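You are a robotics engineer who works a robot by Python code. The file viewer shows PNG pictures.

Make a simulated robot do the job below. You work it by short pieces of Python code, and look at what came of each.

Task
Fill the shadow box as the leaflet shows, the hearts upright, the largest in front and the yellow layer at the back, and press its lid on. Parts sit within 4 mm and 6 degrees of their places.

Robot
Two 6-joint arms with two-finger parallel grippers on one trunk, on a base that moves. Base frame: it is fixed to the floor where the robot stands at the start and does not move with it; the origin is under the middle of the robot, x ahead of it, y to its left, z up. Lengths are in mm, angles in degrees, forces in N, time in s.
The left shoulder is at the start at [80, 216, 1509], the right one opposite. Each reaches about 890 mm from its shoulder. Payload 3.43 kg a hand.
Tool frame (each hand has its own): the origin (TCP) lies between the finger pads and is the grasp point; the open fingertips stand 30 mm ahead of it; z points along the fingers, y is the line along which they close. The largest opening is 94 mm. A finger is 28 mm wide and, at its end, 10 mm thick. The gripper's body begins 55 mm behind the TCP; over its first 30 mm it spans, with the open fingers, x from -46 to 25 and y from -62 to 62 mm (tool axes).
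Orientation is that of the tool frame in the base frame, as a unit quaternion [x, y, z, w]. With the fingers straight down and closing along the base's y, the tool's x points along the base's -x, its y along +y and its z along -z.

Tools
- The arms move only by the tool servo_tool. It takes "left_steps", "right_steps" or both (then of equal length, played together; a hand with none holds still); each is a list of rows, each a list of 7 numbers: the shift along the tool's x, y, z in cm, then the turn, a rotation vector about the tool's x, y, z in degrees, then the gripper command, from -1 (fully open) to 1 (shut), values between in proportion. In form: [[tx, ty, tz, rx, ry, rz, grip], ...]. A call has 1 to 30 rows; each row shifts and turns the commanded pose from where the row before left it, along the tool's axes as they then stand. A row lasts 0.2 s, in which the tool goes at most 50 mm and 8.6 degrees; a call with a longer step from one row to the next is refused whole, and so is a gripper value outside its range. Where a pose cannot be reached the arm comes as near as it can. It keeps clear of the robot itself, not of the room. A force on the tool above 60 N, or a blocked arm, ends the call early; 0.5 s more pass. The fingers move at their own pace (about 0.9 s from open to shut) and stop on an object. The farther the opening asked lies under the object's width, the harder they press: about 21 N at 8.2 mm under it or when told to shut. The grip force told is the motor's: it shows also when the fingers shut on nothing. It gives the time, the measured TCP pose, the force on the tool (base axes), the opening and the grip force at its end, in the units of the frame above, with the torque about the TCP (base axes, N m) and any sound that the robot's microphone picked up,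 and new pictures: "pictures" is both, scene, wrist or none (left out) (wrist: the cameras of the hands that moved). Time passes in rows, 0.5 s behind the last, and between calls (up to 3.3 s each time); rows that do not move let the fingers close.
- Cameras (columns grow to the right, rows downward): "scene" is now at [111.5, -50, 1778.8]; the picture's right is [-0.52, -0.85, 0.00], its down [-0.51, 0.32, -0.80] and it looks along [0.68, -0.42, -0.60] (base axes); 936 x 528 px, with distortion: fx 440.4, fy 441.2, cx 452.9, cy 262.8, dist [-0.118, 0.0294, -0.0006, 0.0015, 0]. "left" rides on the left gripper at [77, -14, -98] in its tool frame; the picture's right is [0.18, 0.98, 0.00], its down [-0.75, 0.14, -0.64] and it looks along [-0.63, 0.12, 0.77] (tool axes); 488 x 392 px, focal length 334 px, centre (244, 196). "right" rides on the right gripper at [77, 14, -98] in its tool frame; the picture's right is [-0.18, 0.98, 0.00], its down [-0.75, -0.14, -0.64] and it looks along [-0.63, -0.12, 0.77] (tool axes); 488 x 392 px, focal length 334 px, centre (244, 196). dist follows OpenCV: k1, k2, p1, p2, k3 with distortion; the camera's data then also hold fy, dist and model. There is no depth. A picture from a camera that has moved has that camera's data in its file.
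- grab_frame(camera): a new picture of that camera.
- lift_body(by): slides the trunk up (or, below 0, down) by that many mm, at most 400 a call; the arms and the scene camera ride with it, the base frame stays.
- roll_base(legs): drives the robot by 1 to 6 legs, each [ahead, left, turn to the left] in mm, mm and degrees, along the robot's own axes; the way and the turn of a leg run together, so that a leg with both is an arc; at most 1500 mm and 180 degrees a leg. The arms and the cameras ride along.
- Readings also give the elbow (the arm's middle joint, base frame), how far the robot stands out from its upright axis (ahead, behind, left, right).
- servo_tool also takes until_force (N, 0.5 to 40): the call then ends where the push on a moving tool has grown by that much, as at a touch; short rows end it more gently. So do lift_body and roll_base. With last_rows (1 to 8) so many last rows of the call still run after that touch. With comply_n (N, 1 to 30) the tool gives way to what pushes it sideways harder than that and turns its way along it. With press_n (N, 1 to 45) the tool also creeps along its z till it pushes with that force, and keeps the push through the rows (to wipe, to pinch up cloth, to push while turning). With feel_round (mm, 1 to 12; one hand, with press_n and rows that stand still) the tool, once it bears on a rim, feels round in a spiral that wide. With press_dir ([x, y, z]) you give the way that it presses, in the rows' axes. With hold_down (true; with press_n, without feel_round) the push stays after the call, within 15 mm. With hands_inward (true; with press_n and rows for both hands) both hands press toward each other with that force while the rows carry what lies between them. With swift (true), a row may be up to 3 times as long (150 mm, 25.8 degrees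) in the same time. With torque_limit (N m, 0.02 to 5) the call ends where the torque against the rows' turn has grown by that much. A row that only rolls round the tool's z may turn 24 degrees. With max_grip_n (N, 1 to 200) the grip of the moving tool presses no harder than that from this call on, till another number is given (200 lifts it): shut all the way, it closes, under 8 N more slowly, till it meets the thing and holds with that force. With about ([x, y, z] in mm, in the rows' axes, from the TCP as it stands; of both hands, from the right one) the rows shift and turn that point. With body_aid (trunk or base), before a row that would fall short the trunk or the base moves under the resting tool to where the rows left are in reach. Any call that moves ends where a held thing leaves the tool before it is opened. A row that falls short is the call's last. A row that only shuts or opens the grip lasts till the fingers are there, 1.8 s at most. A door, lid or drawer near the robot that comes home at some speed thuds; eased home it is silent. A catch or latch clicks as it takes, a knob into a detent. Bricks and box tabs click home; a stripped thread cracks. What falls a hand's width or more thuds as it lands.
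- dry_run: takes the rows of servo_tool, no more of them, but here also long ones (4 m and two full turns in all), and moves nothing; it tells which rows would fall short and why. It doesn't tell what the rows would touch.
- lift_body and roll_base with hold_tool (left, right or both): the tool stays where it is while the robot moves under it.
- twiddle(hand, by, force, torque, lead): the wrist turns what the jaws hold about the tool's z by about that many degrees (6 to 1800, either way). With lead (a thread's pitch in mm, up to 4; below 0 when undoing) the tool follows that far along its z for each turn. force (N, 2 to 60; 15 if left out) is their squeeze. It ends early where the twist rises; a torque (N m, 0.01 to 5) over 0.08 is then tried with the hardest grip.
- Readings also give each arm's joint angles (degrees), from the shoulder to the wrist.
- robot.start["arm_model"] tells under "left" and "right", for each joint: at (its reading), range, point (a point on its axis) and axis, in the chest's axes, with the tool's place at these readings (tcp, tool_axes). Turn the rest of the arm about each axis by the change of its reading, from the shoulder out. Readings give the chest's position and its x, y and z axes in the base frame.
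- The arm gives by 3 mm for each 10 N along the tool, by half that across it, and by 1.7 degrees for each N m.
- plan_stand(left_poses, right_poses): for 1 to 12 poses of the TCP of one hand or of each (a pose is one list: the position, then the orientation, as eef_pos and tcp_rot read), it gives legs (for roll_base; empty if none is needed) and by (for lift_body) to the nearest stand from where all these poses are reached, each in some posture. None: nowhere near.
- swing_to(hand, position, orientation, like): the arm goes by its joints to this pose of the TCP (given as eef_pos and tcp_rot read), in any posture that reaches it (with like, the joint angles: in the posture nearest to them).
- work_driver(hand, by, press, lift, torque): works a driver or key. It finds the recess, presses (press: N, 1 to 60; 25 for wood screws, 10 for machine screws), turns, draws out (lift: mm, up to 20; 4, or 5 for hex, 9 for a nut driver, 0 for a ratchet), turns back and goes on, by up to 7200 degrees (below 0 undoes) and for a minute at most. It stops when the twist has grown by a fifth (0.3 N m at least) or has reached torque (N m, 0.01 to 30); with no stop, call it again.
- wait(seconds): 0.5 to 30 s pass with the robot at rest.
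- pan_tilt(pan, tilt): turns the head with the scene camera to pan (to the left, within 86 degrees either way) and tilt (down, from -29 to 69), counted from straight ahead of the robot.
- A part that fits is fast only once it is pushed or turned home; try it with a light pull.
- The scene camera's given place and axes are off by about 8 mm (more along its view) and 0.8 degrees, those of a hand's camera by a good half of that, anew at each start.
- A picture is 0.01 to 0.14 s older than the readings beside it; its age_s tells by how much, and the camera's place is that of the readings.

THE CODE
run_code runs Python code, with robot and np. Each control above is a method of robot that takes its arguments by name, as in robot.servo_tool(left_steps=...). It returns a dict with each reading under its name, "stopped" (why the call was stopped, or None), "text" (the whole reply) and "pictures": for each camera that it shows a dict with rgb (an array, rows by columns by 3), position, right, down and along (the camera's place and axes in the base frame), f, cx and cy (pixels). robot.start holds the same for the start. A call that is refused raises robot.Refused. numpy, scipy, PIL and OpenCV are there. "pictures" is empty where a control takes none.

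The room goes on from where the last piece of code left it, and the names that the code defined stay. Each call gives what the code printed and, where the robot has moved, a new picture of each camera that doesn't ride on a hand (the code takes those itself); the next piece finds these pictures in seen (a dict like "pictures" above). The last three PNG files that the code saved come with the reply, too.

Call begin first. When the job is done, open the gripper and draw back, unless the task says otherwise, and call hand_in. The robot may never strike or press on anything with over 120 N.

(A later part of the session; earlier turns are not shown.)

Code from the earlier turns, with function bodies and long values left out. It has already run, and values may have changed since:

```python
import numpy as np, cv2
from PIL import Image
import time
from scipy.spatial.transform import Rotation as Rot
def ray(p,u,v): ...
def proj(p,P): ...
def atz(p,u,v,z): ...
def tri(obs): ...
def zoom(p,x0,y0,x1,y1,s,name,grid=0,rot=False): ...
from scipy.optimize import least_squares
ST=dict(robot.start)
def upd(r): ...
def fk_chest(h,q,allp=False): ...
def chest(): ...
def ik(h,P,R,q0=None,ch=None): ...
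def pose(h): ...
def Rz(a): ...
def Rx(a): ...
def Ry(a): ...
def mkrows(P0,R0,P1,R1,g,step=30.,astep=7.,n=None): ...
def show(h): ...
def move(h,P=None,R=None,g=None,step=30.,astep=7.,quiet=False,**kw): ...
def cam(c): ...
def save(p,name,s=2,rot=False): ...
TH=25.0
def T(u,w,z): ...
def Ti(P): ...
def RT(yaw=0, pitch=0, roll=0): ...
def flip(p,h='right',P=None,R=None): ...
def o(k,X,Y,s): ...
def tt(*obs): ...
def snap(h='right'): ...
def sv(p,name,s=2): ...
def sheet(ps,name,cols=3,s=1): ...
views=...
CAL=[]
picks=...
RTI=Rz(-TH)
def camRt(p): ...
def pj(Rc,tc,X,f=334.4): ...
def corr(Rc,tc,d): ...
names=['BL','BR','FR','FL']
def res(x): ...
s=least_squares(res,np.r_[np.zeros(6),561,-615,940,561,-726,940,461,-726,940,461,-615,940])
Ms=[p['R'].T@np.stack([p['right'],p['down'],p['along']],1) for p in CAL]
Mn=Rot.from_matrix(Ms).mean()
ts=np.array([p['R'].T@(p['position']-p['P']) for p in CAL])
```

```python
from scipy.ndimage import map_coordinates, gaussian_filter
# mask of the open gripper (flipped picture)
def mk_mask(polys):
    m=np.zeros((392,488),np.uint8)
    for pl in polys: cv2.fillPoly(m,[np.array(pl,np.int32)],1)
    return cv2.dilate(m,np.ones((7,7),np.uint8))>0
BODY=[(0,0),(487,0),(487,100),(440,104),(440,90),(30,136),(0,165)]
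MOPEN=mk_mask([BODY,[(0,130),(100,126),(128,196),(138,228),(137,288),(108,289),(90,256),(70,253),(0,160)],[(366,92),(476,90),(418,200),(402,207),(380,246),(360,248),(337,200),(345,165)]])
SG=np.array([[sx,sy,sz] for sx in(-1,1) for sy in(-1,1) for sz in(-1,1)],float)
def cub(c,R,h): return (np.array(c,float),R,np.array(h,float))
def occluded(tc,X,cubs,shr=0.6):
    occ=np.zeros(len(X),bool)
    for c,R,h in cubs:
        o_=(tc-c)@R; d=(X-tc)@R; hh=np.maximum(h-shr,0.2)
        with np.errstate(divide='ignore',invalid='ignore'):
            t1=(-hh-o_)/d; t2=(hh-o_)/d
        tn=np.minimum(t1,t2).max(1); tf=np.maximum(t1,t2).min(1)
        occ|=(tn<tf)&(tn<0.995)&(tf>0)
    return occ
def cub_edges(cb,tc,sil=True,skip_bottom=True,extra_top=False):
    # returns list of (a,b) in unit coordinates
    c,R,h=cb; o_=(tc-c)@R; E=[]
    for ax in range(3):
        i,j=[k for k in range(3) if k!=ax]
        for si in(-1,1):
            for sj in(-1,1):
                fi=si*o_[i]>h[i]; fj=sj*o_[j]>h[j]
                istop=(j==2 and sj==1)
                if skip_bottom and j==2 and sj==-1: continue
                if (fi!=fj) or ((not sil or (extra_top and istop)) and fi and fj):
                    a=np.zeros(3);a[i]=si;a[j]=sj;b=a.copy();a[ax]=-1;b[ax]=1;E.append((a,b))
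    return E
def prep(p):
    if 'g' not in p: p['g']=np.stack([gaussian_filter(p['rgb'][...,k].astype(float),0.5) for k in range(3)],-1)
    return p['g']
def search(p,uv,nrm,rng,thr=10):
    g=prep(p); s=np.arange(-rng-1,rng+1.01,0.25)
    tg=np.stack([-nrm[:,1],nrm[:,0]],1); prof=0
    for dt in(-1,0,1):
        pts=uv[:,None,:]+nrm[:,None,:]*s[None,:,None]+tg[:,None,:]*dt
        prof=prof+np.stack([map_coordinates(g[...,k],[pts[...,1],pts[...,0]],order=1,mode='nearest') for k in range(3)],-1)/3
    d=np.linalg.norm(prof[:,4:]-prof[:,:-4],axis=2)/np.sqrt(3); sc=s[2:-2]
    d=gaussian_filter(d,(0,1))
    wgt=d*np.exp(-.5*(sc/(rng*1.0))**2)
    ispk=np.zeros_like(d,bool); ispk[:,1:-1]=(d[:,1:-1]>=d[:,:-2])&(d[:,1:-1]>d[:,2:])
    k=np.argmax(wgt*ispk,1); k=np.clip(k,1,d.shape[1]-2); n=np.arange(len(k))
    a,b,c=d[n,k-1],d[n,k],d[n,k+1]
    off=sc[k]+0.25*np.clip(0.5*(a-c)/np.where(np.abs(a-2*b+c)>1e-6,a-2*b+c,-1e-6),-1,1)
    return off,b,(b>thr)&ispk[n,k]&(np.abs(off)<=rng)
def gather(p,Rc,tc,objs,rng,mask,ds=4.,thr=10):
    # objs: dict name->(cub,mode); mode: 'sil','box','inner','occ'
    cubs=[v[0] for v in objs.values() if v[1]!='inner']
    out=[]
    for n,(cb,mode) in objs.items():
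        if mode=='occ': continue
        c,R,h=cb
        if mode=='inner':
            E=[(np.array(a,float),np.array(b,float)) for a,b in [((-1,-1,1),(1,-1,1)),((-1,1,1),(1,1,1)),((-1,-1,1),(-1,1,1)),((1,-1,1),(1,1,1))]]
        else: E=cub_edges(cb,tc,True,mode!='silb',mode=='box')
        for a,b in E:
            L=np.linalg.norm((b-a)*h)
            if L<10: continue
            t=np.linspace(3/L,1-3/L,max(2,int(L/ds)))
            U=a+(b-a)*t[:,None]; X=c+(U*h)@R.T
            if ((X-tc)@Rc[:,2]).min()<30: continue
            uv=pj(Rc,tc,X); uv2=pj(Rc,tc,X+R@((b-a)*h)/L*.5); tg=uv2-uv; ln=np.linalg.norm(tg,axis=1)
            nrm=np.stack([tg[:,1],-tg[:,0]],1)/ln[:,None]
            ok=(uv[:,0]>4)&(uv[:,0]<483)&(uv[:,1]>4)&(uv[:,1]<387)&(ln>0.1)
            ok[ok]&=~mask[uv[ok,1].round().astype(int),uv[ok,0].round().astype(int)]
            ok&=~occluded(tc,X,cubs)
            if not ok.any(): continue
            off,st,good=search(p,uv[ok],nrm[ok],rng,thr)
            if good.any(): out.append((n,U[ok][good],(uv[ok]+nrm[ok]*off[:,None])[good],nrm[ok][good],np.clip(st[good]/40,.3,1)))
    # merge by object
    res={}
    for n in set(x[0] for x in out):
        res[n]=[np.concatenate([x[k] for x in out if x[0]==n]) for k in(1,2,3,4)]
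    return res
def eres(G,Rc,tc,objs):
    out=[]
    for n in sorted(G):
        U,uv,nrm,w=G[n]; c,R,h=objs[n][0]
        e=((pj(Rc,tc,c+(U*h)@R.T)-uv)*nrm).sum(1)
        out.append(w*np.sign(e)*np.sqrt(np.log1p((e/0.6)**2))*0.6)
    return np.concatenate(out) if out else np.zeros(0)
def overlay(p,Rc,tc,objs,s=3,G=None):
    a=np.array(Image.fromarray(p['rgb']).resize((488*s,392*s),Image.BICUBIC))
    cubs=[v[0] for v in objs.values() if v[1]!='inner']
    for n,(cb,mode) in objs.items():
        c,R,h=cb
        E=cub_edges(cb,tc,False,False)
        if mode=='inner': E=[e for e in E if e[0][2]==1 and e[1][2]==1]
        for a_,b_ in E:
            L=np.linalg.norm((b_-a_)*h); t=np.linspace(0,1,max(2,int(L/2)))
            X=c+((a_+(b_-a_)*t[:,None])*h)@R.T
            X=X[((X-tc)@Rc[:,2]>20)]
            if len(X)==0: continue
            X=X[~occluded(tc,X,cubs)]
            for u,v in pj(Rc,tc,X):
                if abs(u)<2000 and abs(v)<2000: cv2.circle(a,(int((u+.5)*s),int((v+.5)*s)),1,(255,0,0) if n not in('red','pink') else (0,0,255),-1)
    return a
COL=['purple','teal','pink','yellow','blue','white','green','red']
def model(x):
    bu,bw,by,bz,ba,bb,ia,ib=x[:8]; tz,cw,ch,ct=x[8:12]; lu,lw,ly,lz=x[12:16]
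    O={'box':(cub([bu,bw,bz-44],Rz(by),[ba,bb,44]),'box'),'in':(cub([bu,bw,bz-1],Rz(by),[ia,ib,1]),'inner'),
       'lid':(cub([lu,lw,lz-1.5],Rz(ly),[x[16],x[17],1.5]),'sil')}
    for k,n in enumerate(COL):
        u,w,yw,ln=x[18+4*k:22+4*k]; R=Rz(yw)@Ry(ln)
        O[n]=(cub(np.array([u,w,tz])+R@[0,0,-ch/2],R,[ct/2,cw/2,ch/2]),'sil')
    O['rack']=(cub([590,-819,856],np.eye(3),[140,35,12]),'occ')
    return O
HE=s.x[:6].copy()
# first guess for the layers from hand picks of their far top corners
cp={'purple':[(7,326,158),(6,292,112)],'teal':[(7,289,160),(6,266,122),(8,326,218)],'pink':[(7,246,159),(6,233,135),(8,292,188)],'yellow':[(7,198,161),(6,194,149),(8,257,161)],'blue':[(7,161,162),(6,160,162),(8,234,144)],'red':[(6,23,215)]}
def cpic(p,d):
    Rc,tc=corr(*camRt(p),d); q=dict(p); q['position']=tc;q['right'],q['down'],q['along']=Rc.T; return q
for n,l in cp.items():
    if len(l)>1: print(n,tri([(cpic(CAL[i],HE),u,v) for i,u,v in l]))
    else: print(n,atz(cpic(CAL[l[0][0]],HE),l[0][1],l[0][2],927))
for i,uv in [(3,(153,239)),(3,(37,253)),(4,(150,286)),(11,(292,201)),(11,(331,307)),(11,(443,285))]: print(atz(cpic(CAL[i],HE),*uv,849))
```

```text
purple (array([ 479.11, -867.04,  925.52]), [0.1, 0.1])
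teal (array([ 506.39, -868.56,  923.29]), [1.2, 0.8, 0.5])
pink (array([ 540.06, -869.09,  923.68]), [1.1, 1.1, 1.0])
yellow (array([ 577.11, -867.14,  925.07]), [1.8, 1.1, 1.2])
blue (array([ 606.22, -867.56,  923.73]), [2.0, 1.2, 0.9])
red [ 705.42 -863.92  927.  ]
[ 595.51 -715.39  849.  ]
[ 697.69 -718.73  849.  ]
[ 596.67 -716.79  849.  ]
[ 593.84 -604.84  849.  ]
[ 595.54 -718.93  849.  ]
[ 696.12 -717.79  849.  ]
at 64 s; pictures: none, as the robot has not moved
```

```python
from scipy.sparse import lil_matrix
x0=np.r_[509,-669.5,0.3,936,50,55.5,44,48, 924.5,94,78,2, 646,-662,0.5,849,50,55.5]
for u in [478.5,507,540,576,607,638.5,672,706]: x0=np.r_[x0,u,-820.5,0,0]
NM=len(x0); N=len(CAL)
Z=np.r_[x0,HE,np.zeros(6*N)]
CR=[camRt(p) for p in CAL]
def camk(Z,i):
    return corr(*corr(*CR[i],Z[NM+6+6*i:NM+12+6*i]),Z[NM:NM+6])
def fitall(Z,rngs):
    for rng in rngs:
        O=model(Z[:NM])
        Gs=[gather(CAL[i],*camk(Z,i),O,rng,MOPEN) for i in range(N)]
        def f(Z):
            O=model(Z[:NM]); out=[eres(Gs[i],*camk(Z,i),O)/0.8 for i in range(N)]
            d=Z[NM+6:].reshape(-1,6)
            return np.concatenate(out+[(d/np.array([.8,.8,.8,.2,.2,.2])).ravel(),Z[NM:NM+6]/np.array([3,3,3,.5,.5,.5]),(Z[:NM]-x0)/5,[(Z[10]-78)/.5,(Z[11]-2)/.3]])
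        s_=least_squares(f,Z,method='trf',max_nfev=12); Z=s_.x
        print(rng,sum(len(g[0]) for G in Gs for g in G.values()),np.sqrt(np.mean(s_.fun**2)))
    return Z,s_
t=time.time()
Z,s_=fitall(Z,[5,4,3,2,1.5])
print(time.time()-t)
print(Z[:18]);print(Z[18:NM].reshape(-1,4));print('HE',Z[NM:NM+6]);print(Z[NM+6:].reshape(-1,6))
O=model(Z[:NM])
for nm,i in zip('abc',(3,7,11)): Image.fromarray(overlay(CAL[i],*camk(Z,i),O)).save(nm+'.png')
```

```text
5 4320 0.5704789242780134
4 4492 0.4712118565440577
3 4511 0.41235533224212484
2 4531 0.35797450169327216
1.5 4488 0.3202343202581827
54.4365656375885
[ 509.11 -668.3     0.36  935.76   50.33   56.96   44.23   48.91  924.9
   97.03   78.      1.    644.06 -662.04    0.31  848.67   50.33   56.98]
[[ 477.39 -819.69    0.15    2.21]
 [ 504.65 -819.54    0.41   -2.67]
 [ 539.81 -819.22    0.1     1.41]
 [ 577.71 -819.4     0.34    3.12]
 [ 604.88 -819.25    0.45   -2.32]
 [ 643.89 -818.61    2.35    0.15]
 [ 671.16 -818.29   -0.53   -0.14]
 [ 704.29 -818.31    0.99   -1.82]]
HE [ 0.89  2.87 -2.6   0.02 -0.59 -0.04]
[[-0.76  0.29  0.33 -0.03 -0.1   0.06]
 [ 0.28 -0.89  0.63 -0.04 -0.03 -0.03]
 [-0.88  0.81  0.45 -0.09 -0.09 -0.01]
 [ 0.46 -0.78 -0.34  0.05  0.08  0.05]
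 [ 0.06 -0.07 -0.02  0.07  0.04 -0.1 ]
 [ 0.42  0.58 -0.39 -0.01  0.13 -0.04]
 [-0.43 -0.19  0.18 -0.07 -0.04  0.03]
 [ 1.41 -0.69 -1.31  0.21  0.07 -0.08]
 [-0.87  0.12  0.54 -0.02 -0.04 -0.02]
 [ 0.49  0.28  0.56 -0.05  0.04  0.08]
 [ 0.51  0.63 -1.13 -0.03 -0.01  0.02]
 [-0.65  0.11  0.3   0.02 -0.15  0.02]]
at 64 s; pictures: a.png, b.png, c.png
```

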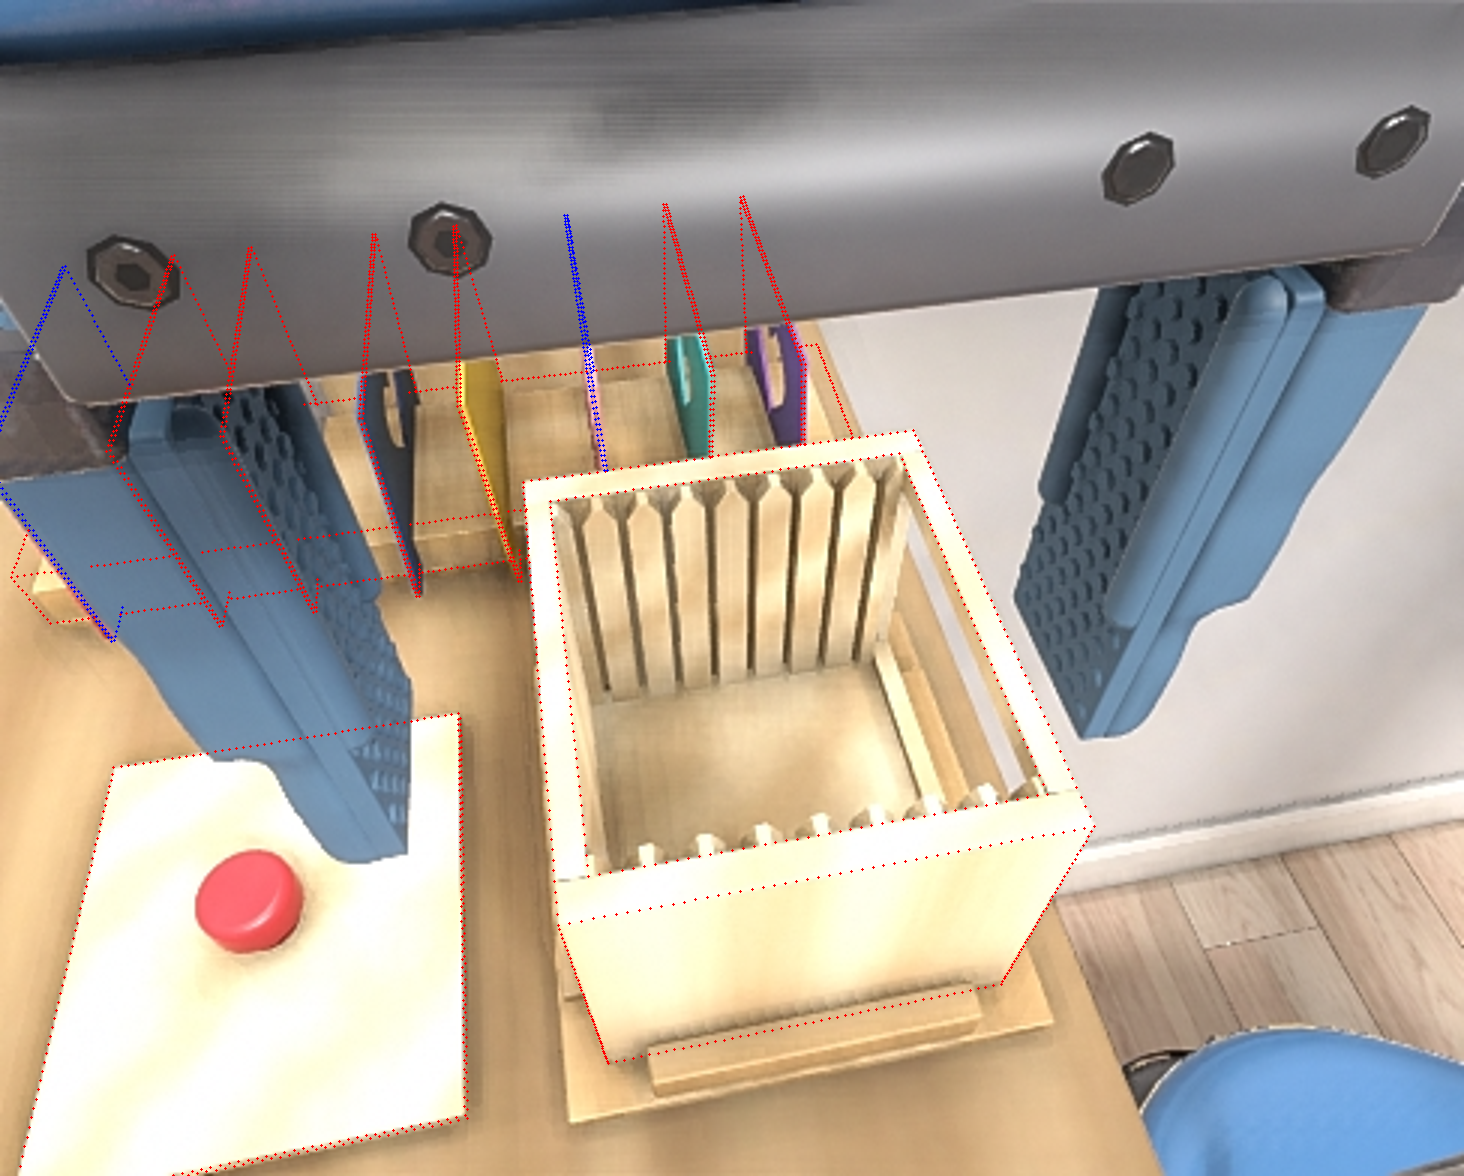

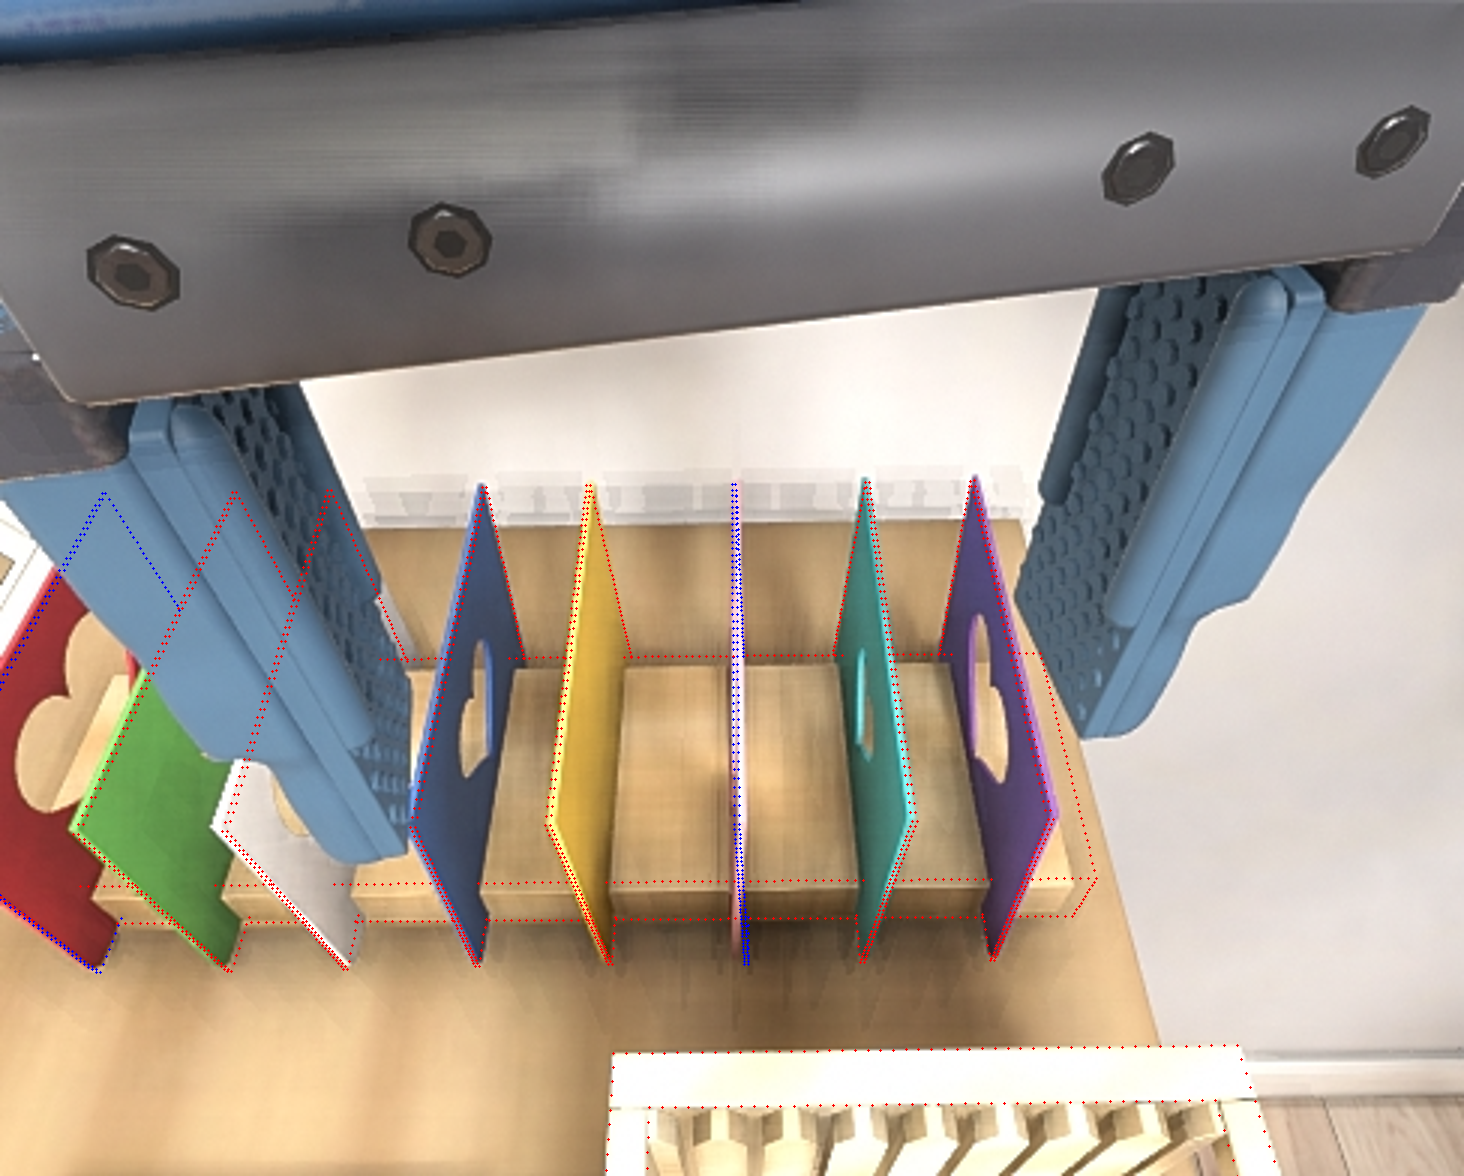

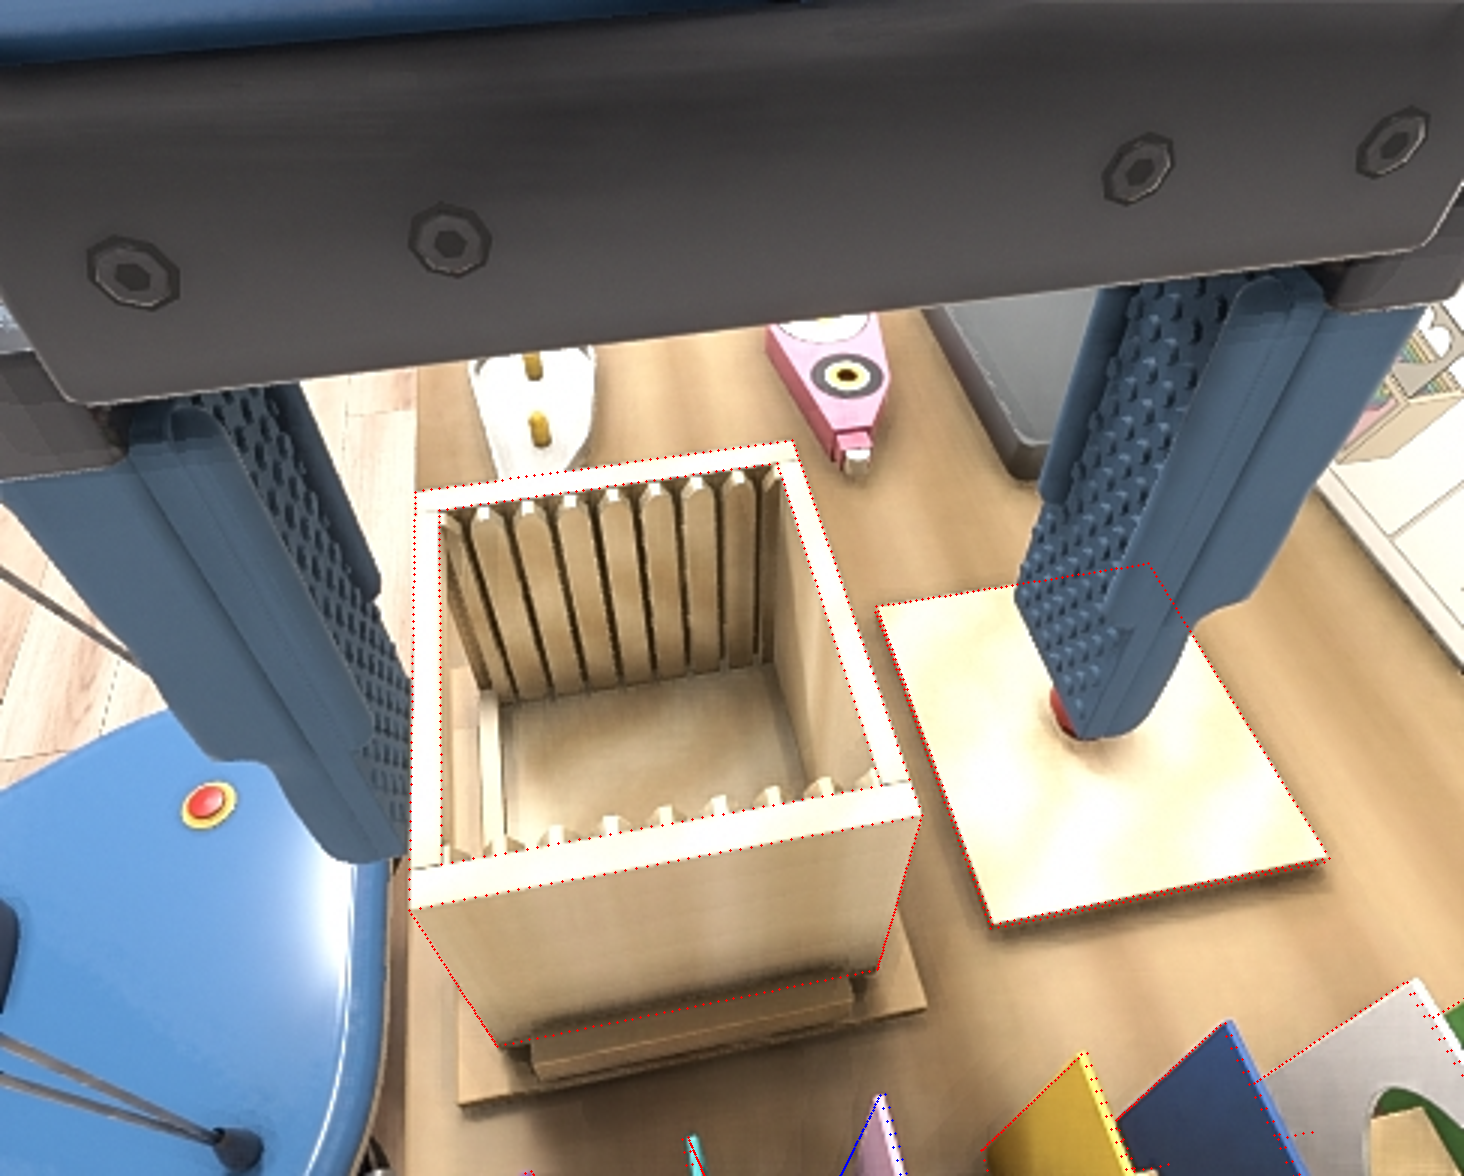

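```python
HE=Z[NM:NM+6].copy()
MnR=Mn.as_matrix(); tn=np.array([76.8,14.2,-98.3])
MR,Mt=corr(MnR,tn,HE); print(MR.round(4),Mt)
def tcp_from_cam(Rc,tc):
    R=Rc@MR.T; return tc-R@Mt,R
D=[]
for i,p in enumerate(CAL):
    P,R=tcp_from_cam(*camk(Z,i)); Pc,_=tcp_from_cam(*corr(*CR[i],HE))
    D.append(np.r_[Ti(p['P'])-P,Pc-P,np.array(views[i][:3])-P])
D=np.array(D);print(D.round(1));print(D.mean(0),D.std(0))
# fingertips
def tool_ray(u,v):
    d=MR@np.array([(u-243.5)/334.4,(v-195.5)/334.4,1]); return Mt,d
for (u,v),y in [((135.3,284),47),((136.5,226),47),((360.5,245),-47),((338,199.5),-47)]:
    o_,d=tool_ray(u,v); print(o_+d*(y-o_[1])/d[1])
zoom(CAL[7],175,150,335,330,8,'a.png',10)
zoom(CAL[4],30,260,200,392,8,'b.png',10)
```

```text
[[ 0.18  0.75 -0.63]
 [-0.98  0.14 -0.11]
 [ 0.01  0.64  0.77]] [ 80.77  14.04 -98.45]
[[-0.4 -0.6 -0.3 -0.1 -1.   0.5  2.3 -4.2 -1.4]
 [ 0.6 -0.9 -1.4 -0.6  0.8 -0.  -1.  -1.3  0. ]
 [-1.4  0.  -0.8 -0.9 -0.8  1.   0.5  0.8 -2.5]
 [-0.   0.3  0.2  0.7  0.3 -0.8 -0.8 -0.8 -1.1]
 [ 0.3 -0.1 -1.2  0.2  0.  -0.2 -0.   1.2 -0.5]
 [ 0.3  0.3  0.1 -0.6 -0.8  0.1  0.1 -0.1 -0.4]
 [-0.8  0.1  0.2 -0.4  0.4  0.1 -1.7  1.1 -0.4]
 [-1.1  0.4 -0.8  1.6  0.  -1.7  0.5  0.2  0.1]
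 [-0.9  1.5 -0.2 -0.8 -0.6  0.5 -1.9  1.6 -0.3]
 [-0.3  0.3  0.1 -0.1  0.6  0.7  1.1  0.1  0.6]
 [ 0.1  0.6 -0.   0.7  1.2 -0.4  0.3  0.6 -0. ]
 [ 0.1 -0.5 -1.2  0.9 -0.3  0.3 -1.2 -0.1 -0.6]]
[-0.3   0.14 -0.44  0.05 -0.01 -0.   -0.14 -0.09 -0.54] [0.6  0.6  0.57 0.74 0.67 0.7  1.16 1.47 0.77]
[15.27 47.   26.14]
[-12.62  47.    25.25]
[ 15.85 -47.    23.63]
[-10.25 -47.    24.63]
at 64 s; pictures: a.png, b.png
```

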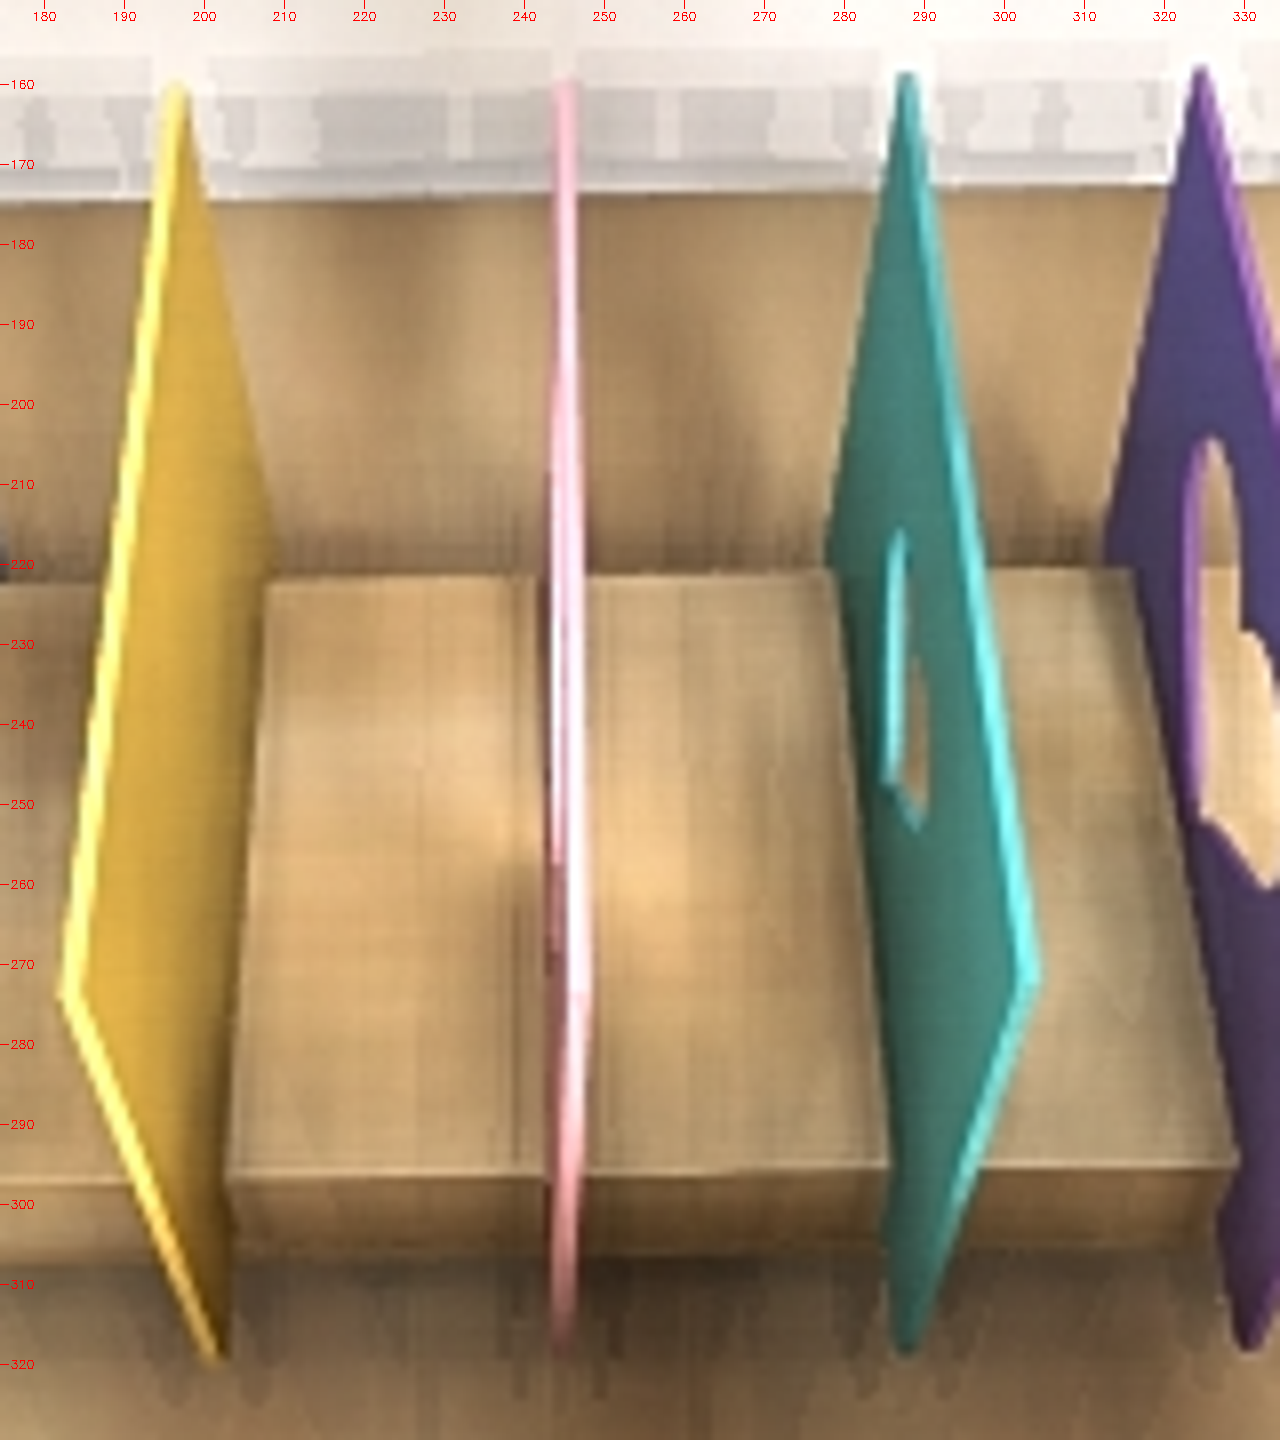

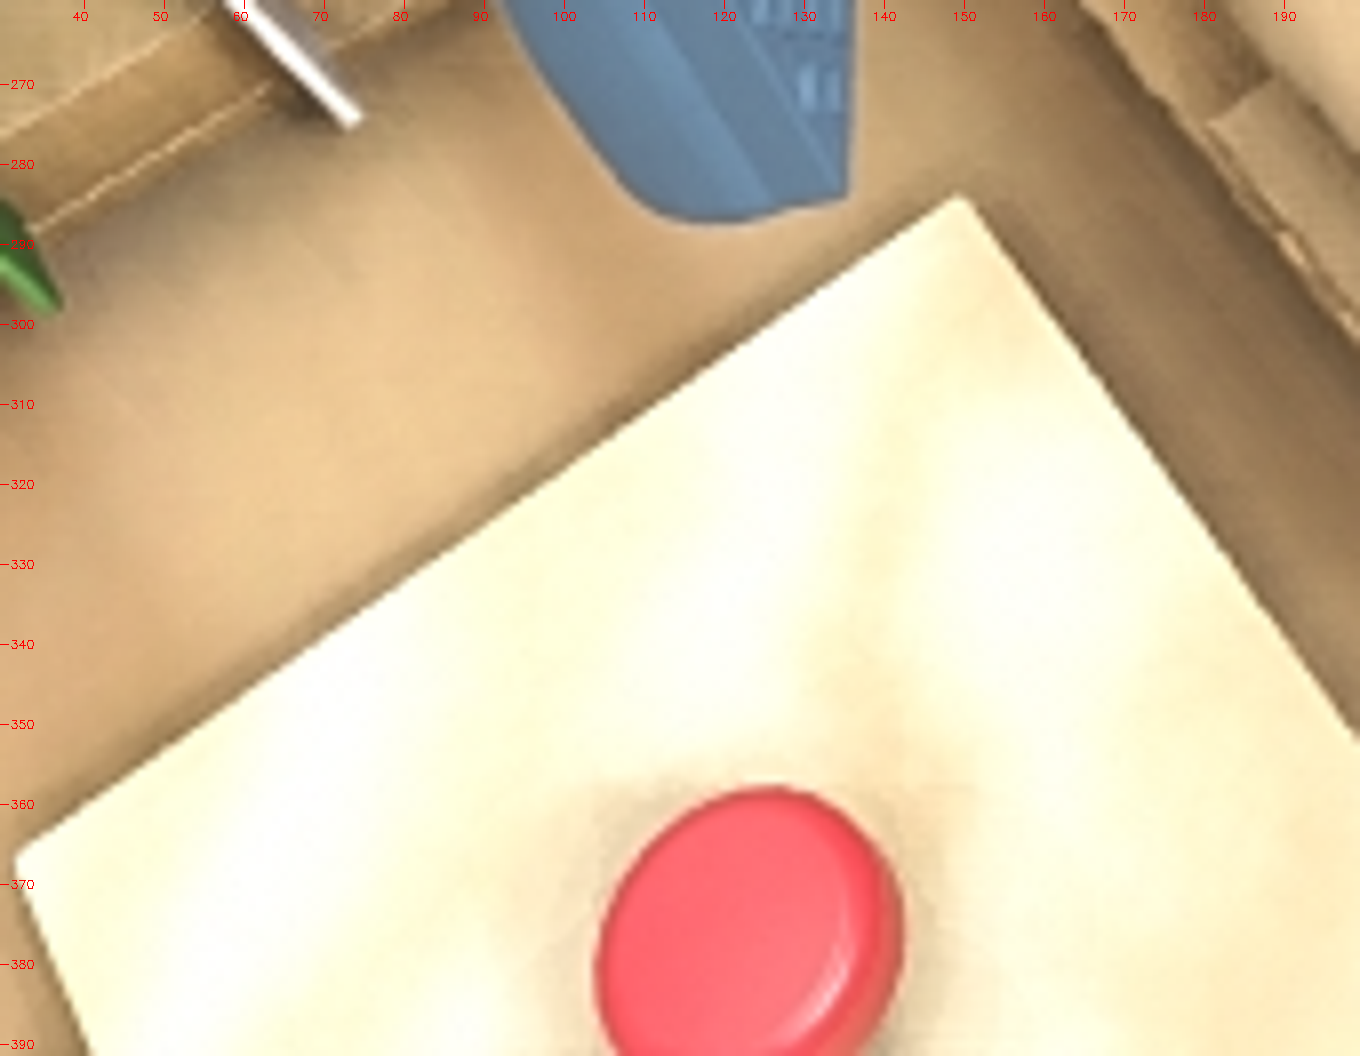

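```python
XM=Z[:NM].copy(); XM[11]=2.0
def gval(w): return 1-2*w/94.
def tool_px(X):
    c=(np.atleast_2d(X)-Mt)@MR
    return np.stack([c[:,0]/c[:,2]*334.4+243.5,c[:,1]/c[:,2]*334.4+195.5],1)
def fmask(w,extra=[]):
    polys=[[(0,0),(487,0),(487,80),(440,92),(30,136),(0,140)]]
    for sgn in(-1,1):
        for (xa,ya,yb,za,zb) in [(14,0,12.5,5,29),(15,0,17,-10,12),(16,0,24,-45,-10),(17,0,30,-58,-35)]:
            X=np.array([[x,sgn*(w/2+y),z] for x in(-xa,xa) for y in(ya,yb) for z in(za,zb)])
            polys.append(cv2.convexHull(tool_px(X).astype(np.float32))[:,0])
    return mk_mask(polys+list(extra))
def prior_cam(p):
    R=RTI@p['R']; P=RTI@p['P']
    Rc,tc=corr(*camRt(p),HE)
    return Rc,(tc+P+R@Mt)/2
def loc(p,O,mask,rngs=(4,3,2,1.5),verbose=True):
    R0,t0=prior_cam(p); d=np.zeros(6)
    for rng in rngs:
        G=gather(p,*corr(R0,t0,d),O,rng,mask,ds=2.5)
        f=lambda d: np.r_[eres(G,*corr(R0,t0,d),O)/0.8,d/np.array([.6,.6,.6,.15,.15,.15])]
        s_=least_squares(f,d); d=s_.x
    Rc,tc=corr(R0,t0,d); P,R=tcp_from_cam(Rc,tc); p['cam']=(Rc,tc); p['tcp']=(P,R)
    if verbose: print('loc n',len(s_.fun),'rms %.2f'%np.sqrt(np.mean(s_.fun**2)),'d',d,'TCP',P,'rot',Rot.from_matrix(R@(RTI@RT(-90)).T).as_rotvec(degrees=True))
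    return P,R
def ov(p,O,name,mask=None,s=3):
    a=overlay(p,*p['cam'],O,s)
    if mask is not None:
        cs,_=cv2.findContours(cv2.resize(mask.astype(np.uint8),None,fx=s,fy=s,interpolation=0),cv2.RETR_LIST,cv2.CHAIN_APPROX_NONE); cv2.drawContours(a,cs,-1,(0,255,0),1)
    Image.fromarray(a).save(name)
move('right',T(560,-740,1015),RT(-90),g=gval(20))
move('right',T(577.5,-819.4,985),RT(-90))
upd(robot.wait(seconds=0.6))
p=snap(); O=model(XM); m=fmask(ST['right_gripper_width']); loc(p,O,m); ov(p,O,'a.png',m); sv(p,'b.png',3); H1=p
```

```text
right P [ 820.  -433.7 1014. ] zdir [ 0.  0. -1.] yaw -64.93 F [0.1, -0.3, 1.0] w 20.4 gf 0.1 q [12.7, 19.0, 0.0, 85.2, 0.1, -103.9, 77.3]
right P [ 870.  -497.8  985.9] zdir [ 0.01  0.   -1.  ] yaw -64.84 F [-0.2, -0.3, -0.9] w 20.4 gf 0.1 q [21.0, 25.9, 0.0, 69.4, 0.2, -95.1, 68.8]
loc n 377 rms 0.49 d [-0.67 -0.64  0.55  0.07 -0.01  0.  ] TCP [ 579.06 -820.3   986.2 ] rot [-0.02 -0.28  0.27]
at 71 s; pictures: scene, a.png, b.png
```

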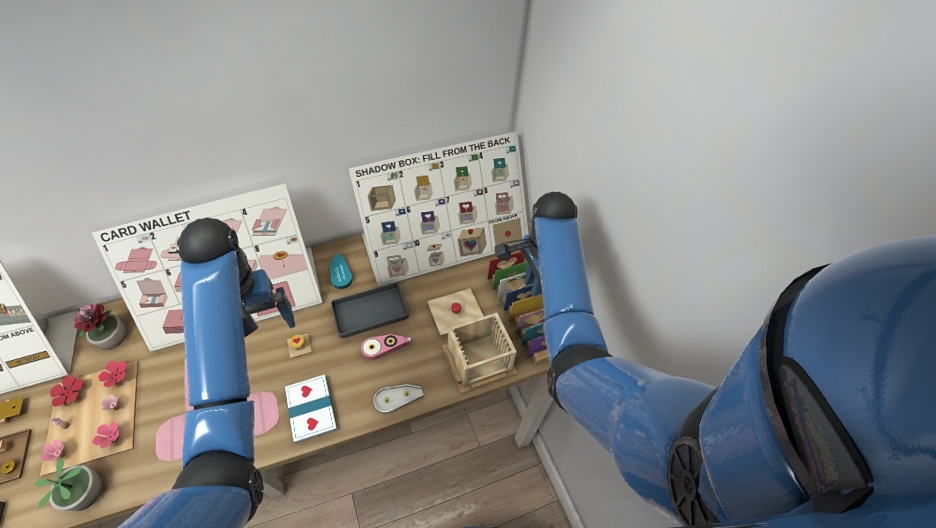

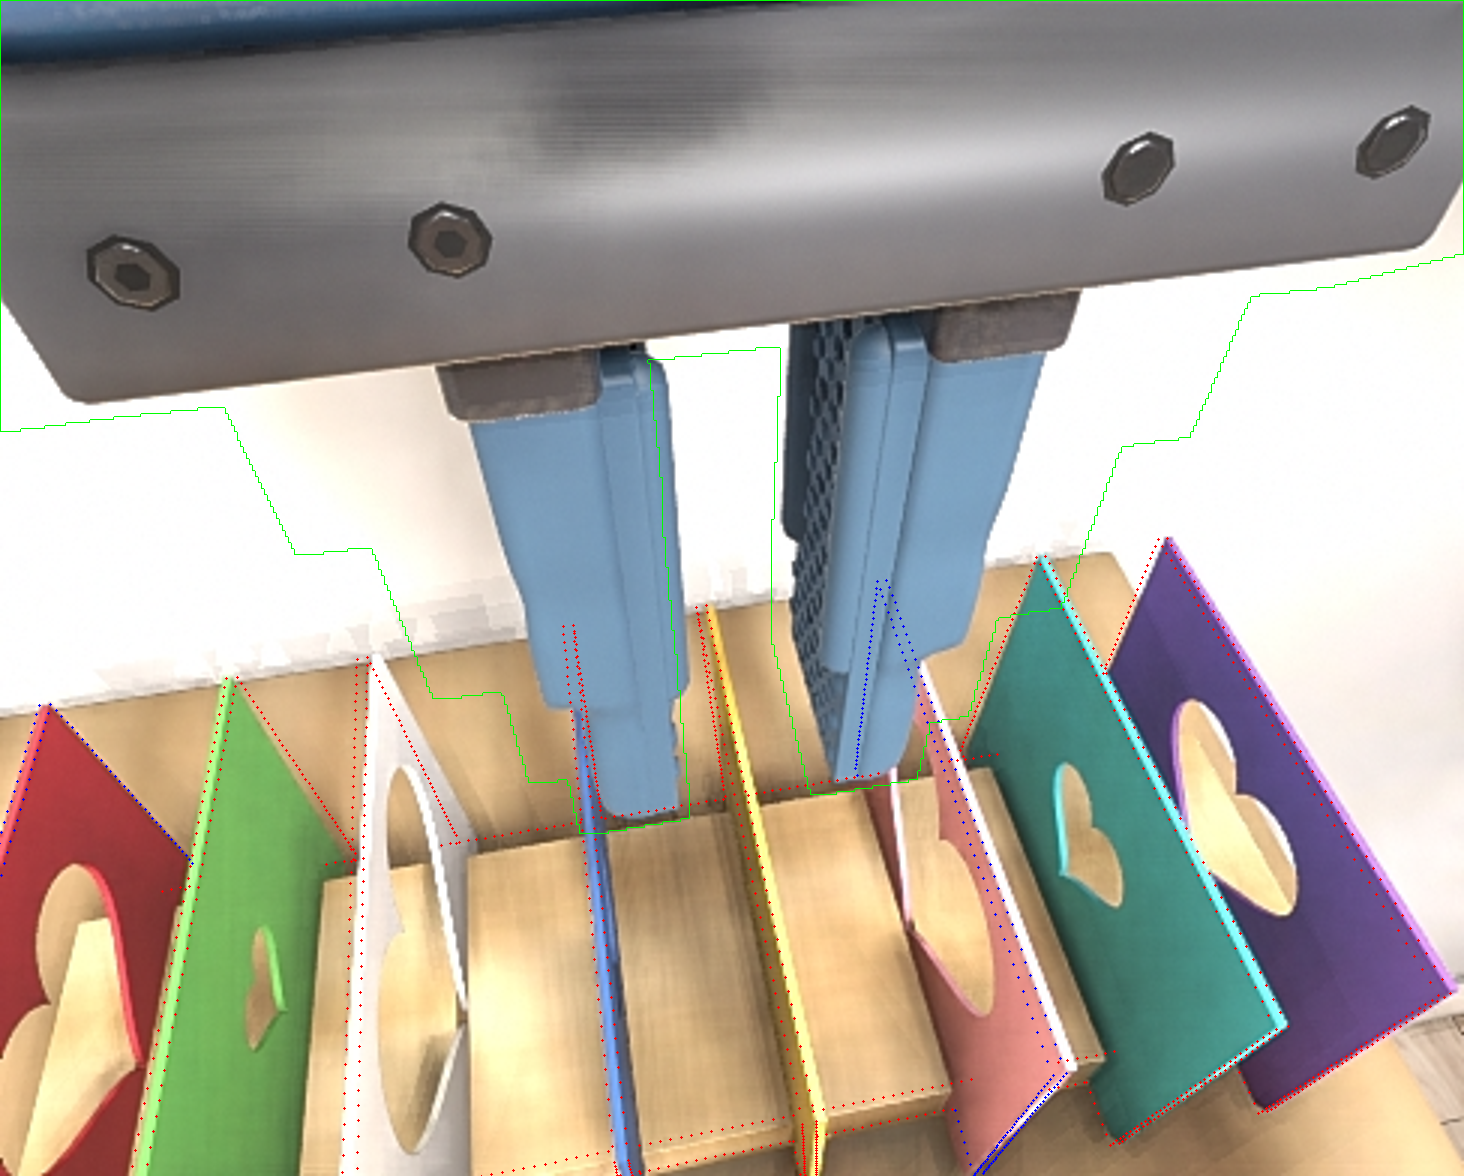

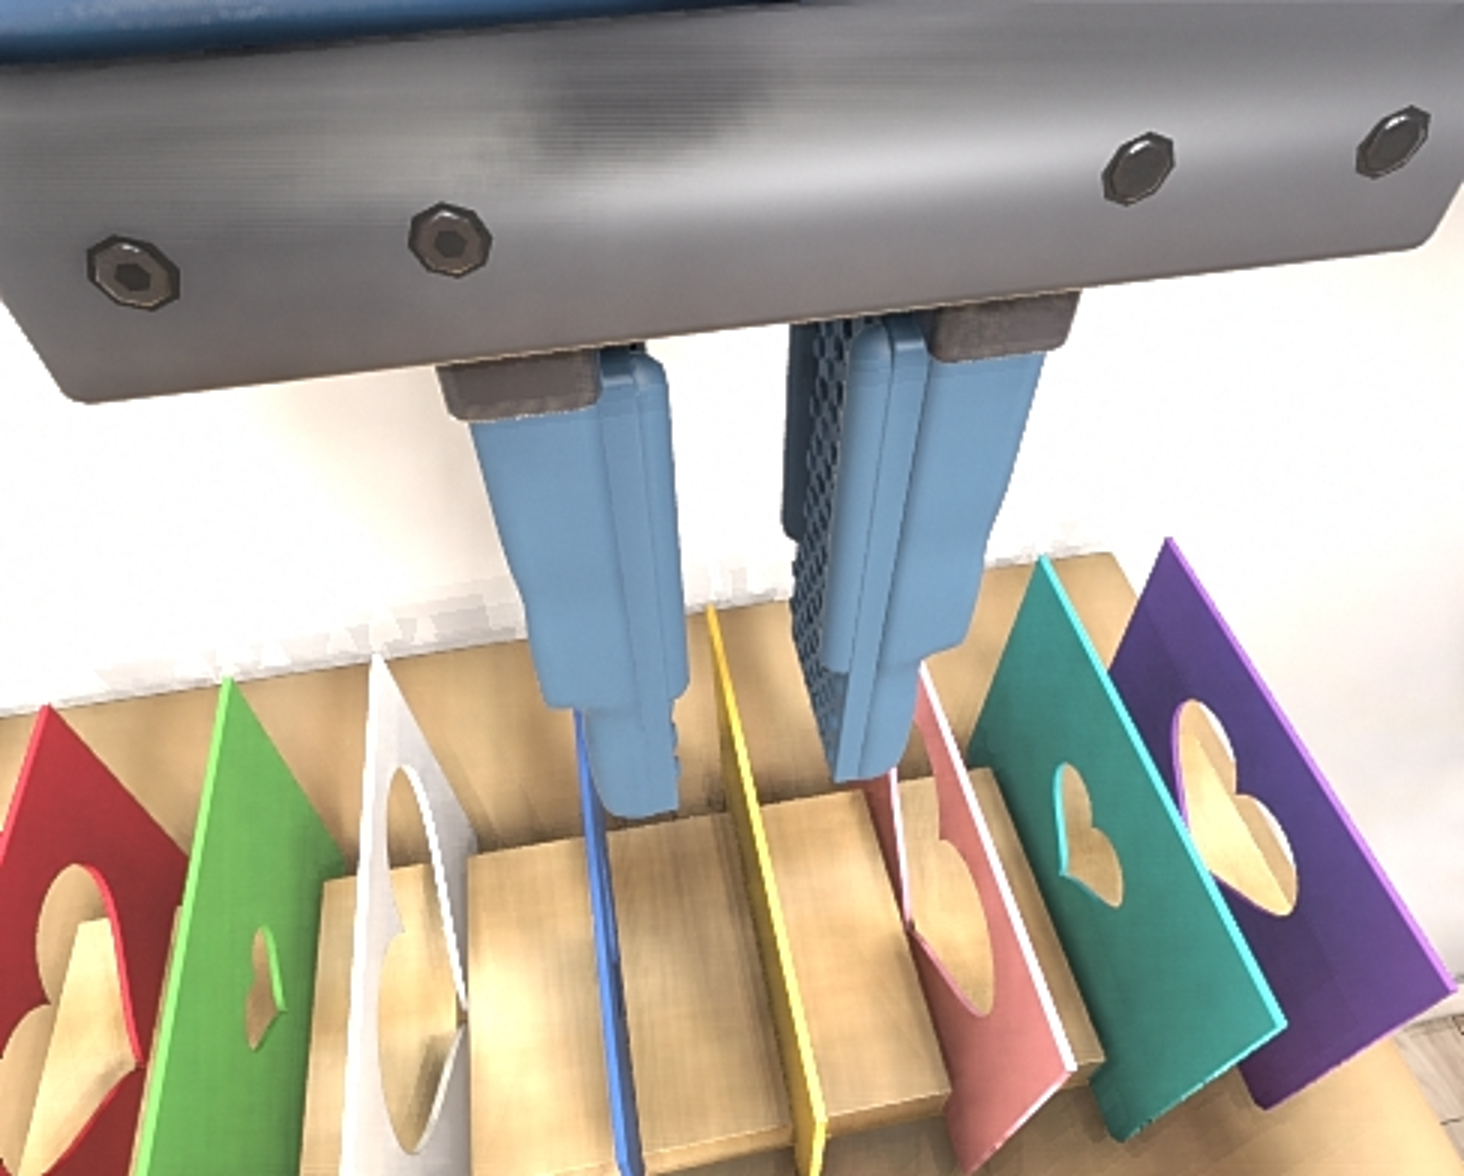

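```python
def profiles(p,uv,nrm,s):
    g=prep(p); tg=np.stack([-nrm[:,1],nrm[:,0]],1); out=0
    for dt in(-1.5,-.5,.5,1.5):
        a=0
        for sg in(1,-1):
            pts=uv[:,None,:]+nrm[:,None,:]*(s+.5*sg)[...,None]+tg[:,None,:]*dt
            a=a+sg*np.stack([map_coordinates(g[...,k],[pts[...,1],pts[...,0]],order=1,mode='nearest') for k in range(3)],-1)
        out=out+a/4
    return np.linalg.norm(out,axis=2)/np.sqrt(3)
def search2(p,uv,nrm,hw,rng,thr=8):
    s=np.arange(-rng-.25,rng+.26,0.25)[None,:]+0*hw[:,None]
    hw=np.maximum(hw,1.0)
    d1=profiles(p,uv,nrm,s-hw[:,None]); d2=profiles(p,uv,nrm,s+hw[:,None])
    d=gaussian_filter(np.sqrt(d1*d2),(0,1)); sc=s[0]
    ispk=np.zeros_like(d,bool); ispk[:,1:-1]=(d[:,1:-1]>=d[:,:-2])&(d[:,1:-1]>d[:,2:])
    k=np.clip(np.argmax(d*np.exp(-.5*(sc/(rng*1.5))**2)*ispk,1),1,d.shape[1]-2); n=np.arange(len(k))
    a,b,c=d[n,k-1],d[n,k],d[n,k+1]
    off=sc[k]+0.25*np.clip(0.5*(a-c)/np.where(np.abs(a-2*b+c)>1e-6,a-2*b+c,-1e-6),-1,1)
    return off,b,(b>thr)&ispk[n,k]
_gather0=gather
def gather(p,Rc,tc,objs,rng,mask,ds=4.,thr=10):
    res=_gather0(p,Rc,tc,{n:((v[0],'occ') if v[1]=='card' else v) for n,v in objs.items()},rng,mask,ds,thr)
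    cubs=[v[0] for v in objs.values() if v[1]!='inner']
    for n,(cb,mode) in objs.items():
        if mode!='card': continue
        c,R,h=cb; o_=(tc-c)@R; sx=np.sign(o_[0]); out=[]
        for ax,sg in((2,1),(1,1),(1,-1)):
            front=sg*o_[ax]>h[ax]; al=3-ax
            a=np.zeros(3);a[ax]=sg;a[0]=0 if front else sx;b=a.copy();a[al]=-1;b[al]=1
            L=2*h[al]; t=np.linspace(4/L,1-4/L,int(L/ds)); U=a+(b-a)*t[:,None]; X=c+(U*h)@R.T
            if ((X-tc)@Rc[:,2]).min()<30: continue
            uv=pj(Rc,tc,X); tg=pj(Rc,tc,X+R[:,al]*.5)-uv; ln=np.linalg.norm(tg,axis=1); nrm=np.stack([tg[:,1],-tg[:,0]],1)/ln[:,None]
            ok=(uv[:,0]>5)&(uv[:,0]<482)&(uv[:,1]>4)&(uv[:,1]<387)&(ln>0.1)
            ok[ok]&=~mask[uv[ok,1].round().astype(int),uv[ok,0].round().astype(int)]
            ok&=~occluded(tc,X,[q for q in cubs if q is not cb],-0.5)
            if not front: ok&=abs(o_[0])>12
            if not ok.any(): continue
            if front:
                hw=np.abs(((pj(Rc,tc,X+R[:,0]*h[0])-uv)*nrm).sum(1))
                off,st,good=search2(p,uv[ok],nrm[ok],hw[ok],rng)
            else: off,st,good=search(p,uv[ok],nrm[ok],rng,thr)
            if good.any(): out.append((U[ok][good],(uv[ok]+nrm[ok]*off[:,None])[good],nrm[ok][good],np.clip(st[good]/40,.3,1)))
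        if out: res[n]=[np.concatenate([x[k] for x in out]) for k in range(4)]
    return res
def model(x,gone=()):
    bu,bw,by,bz,ba,bb,ia,ib=x[:8]; tz,cw,ch,ct=x[8:12]; lu,lw,ly,lz=x[12:16]
    O={'box':(cub([bu,bw,bz-44],Rz(by),[ba,bb,44]),'box'),'in':(cub([bu,bw,bz-1],Rz(by),[ia,ib,1]),'inner'),
       'lid':(cub([lu,lw,lz-1.],Rz(ly),[x[16],x[17],1.]),'sil')}
    for k,n in enumerate(COL):
        if n in gone: continue
        u,w,yw,ln=x[18+4*k:22+4*k]; R=Rz(yw)@Ry(ln)
        O[n]=(cub(np.array([u,w,tz])+R@[0,0,-ch/2],R,[1.,cw/2,ch/2]),'card')
    O['rack']=(cub([590,-819,854],np.eye(3),[137,35,12]),'occ')
    return O
for p in CAL: p['mask']=MOPEN
H1['mask']=m; CAL.append(H1)
for v in [(640,-770,1020,-75),(630,-750,1040,-45),(600,-720,1030,-90)]:
    print(ik('right',T(*v[:3]),RT(v[3]))[1:])
    move('right',T(*v[:3]),RT(v[3]),g=-1,quiet=True); upd(robot.wait(seconds=1))
    p=snap(); p['mask']=MOPEN; CAL.append(p)
sheet(CAL[-3:],'a.png',3)
```

```text
(9.968843034646237e-11, 19.42929321121602)
(1.8916423362901152e-13, 14.185133177004886)
(4.869242781674576e-13, 11.755152703007013)
at 78 s; pictures: scene, a.png
```

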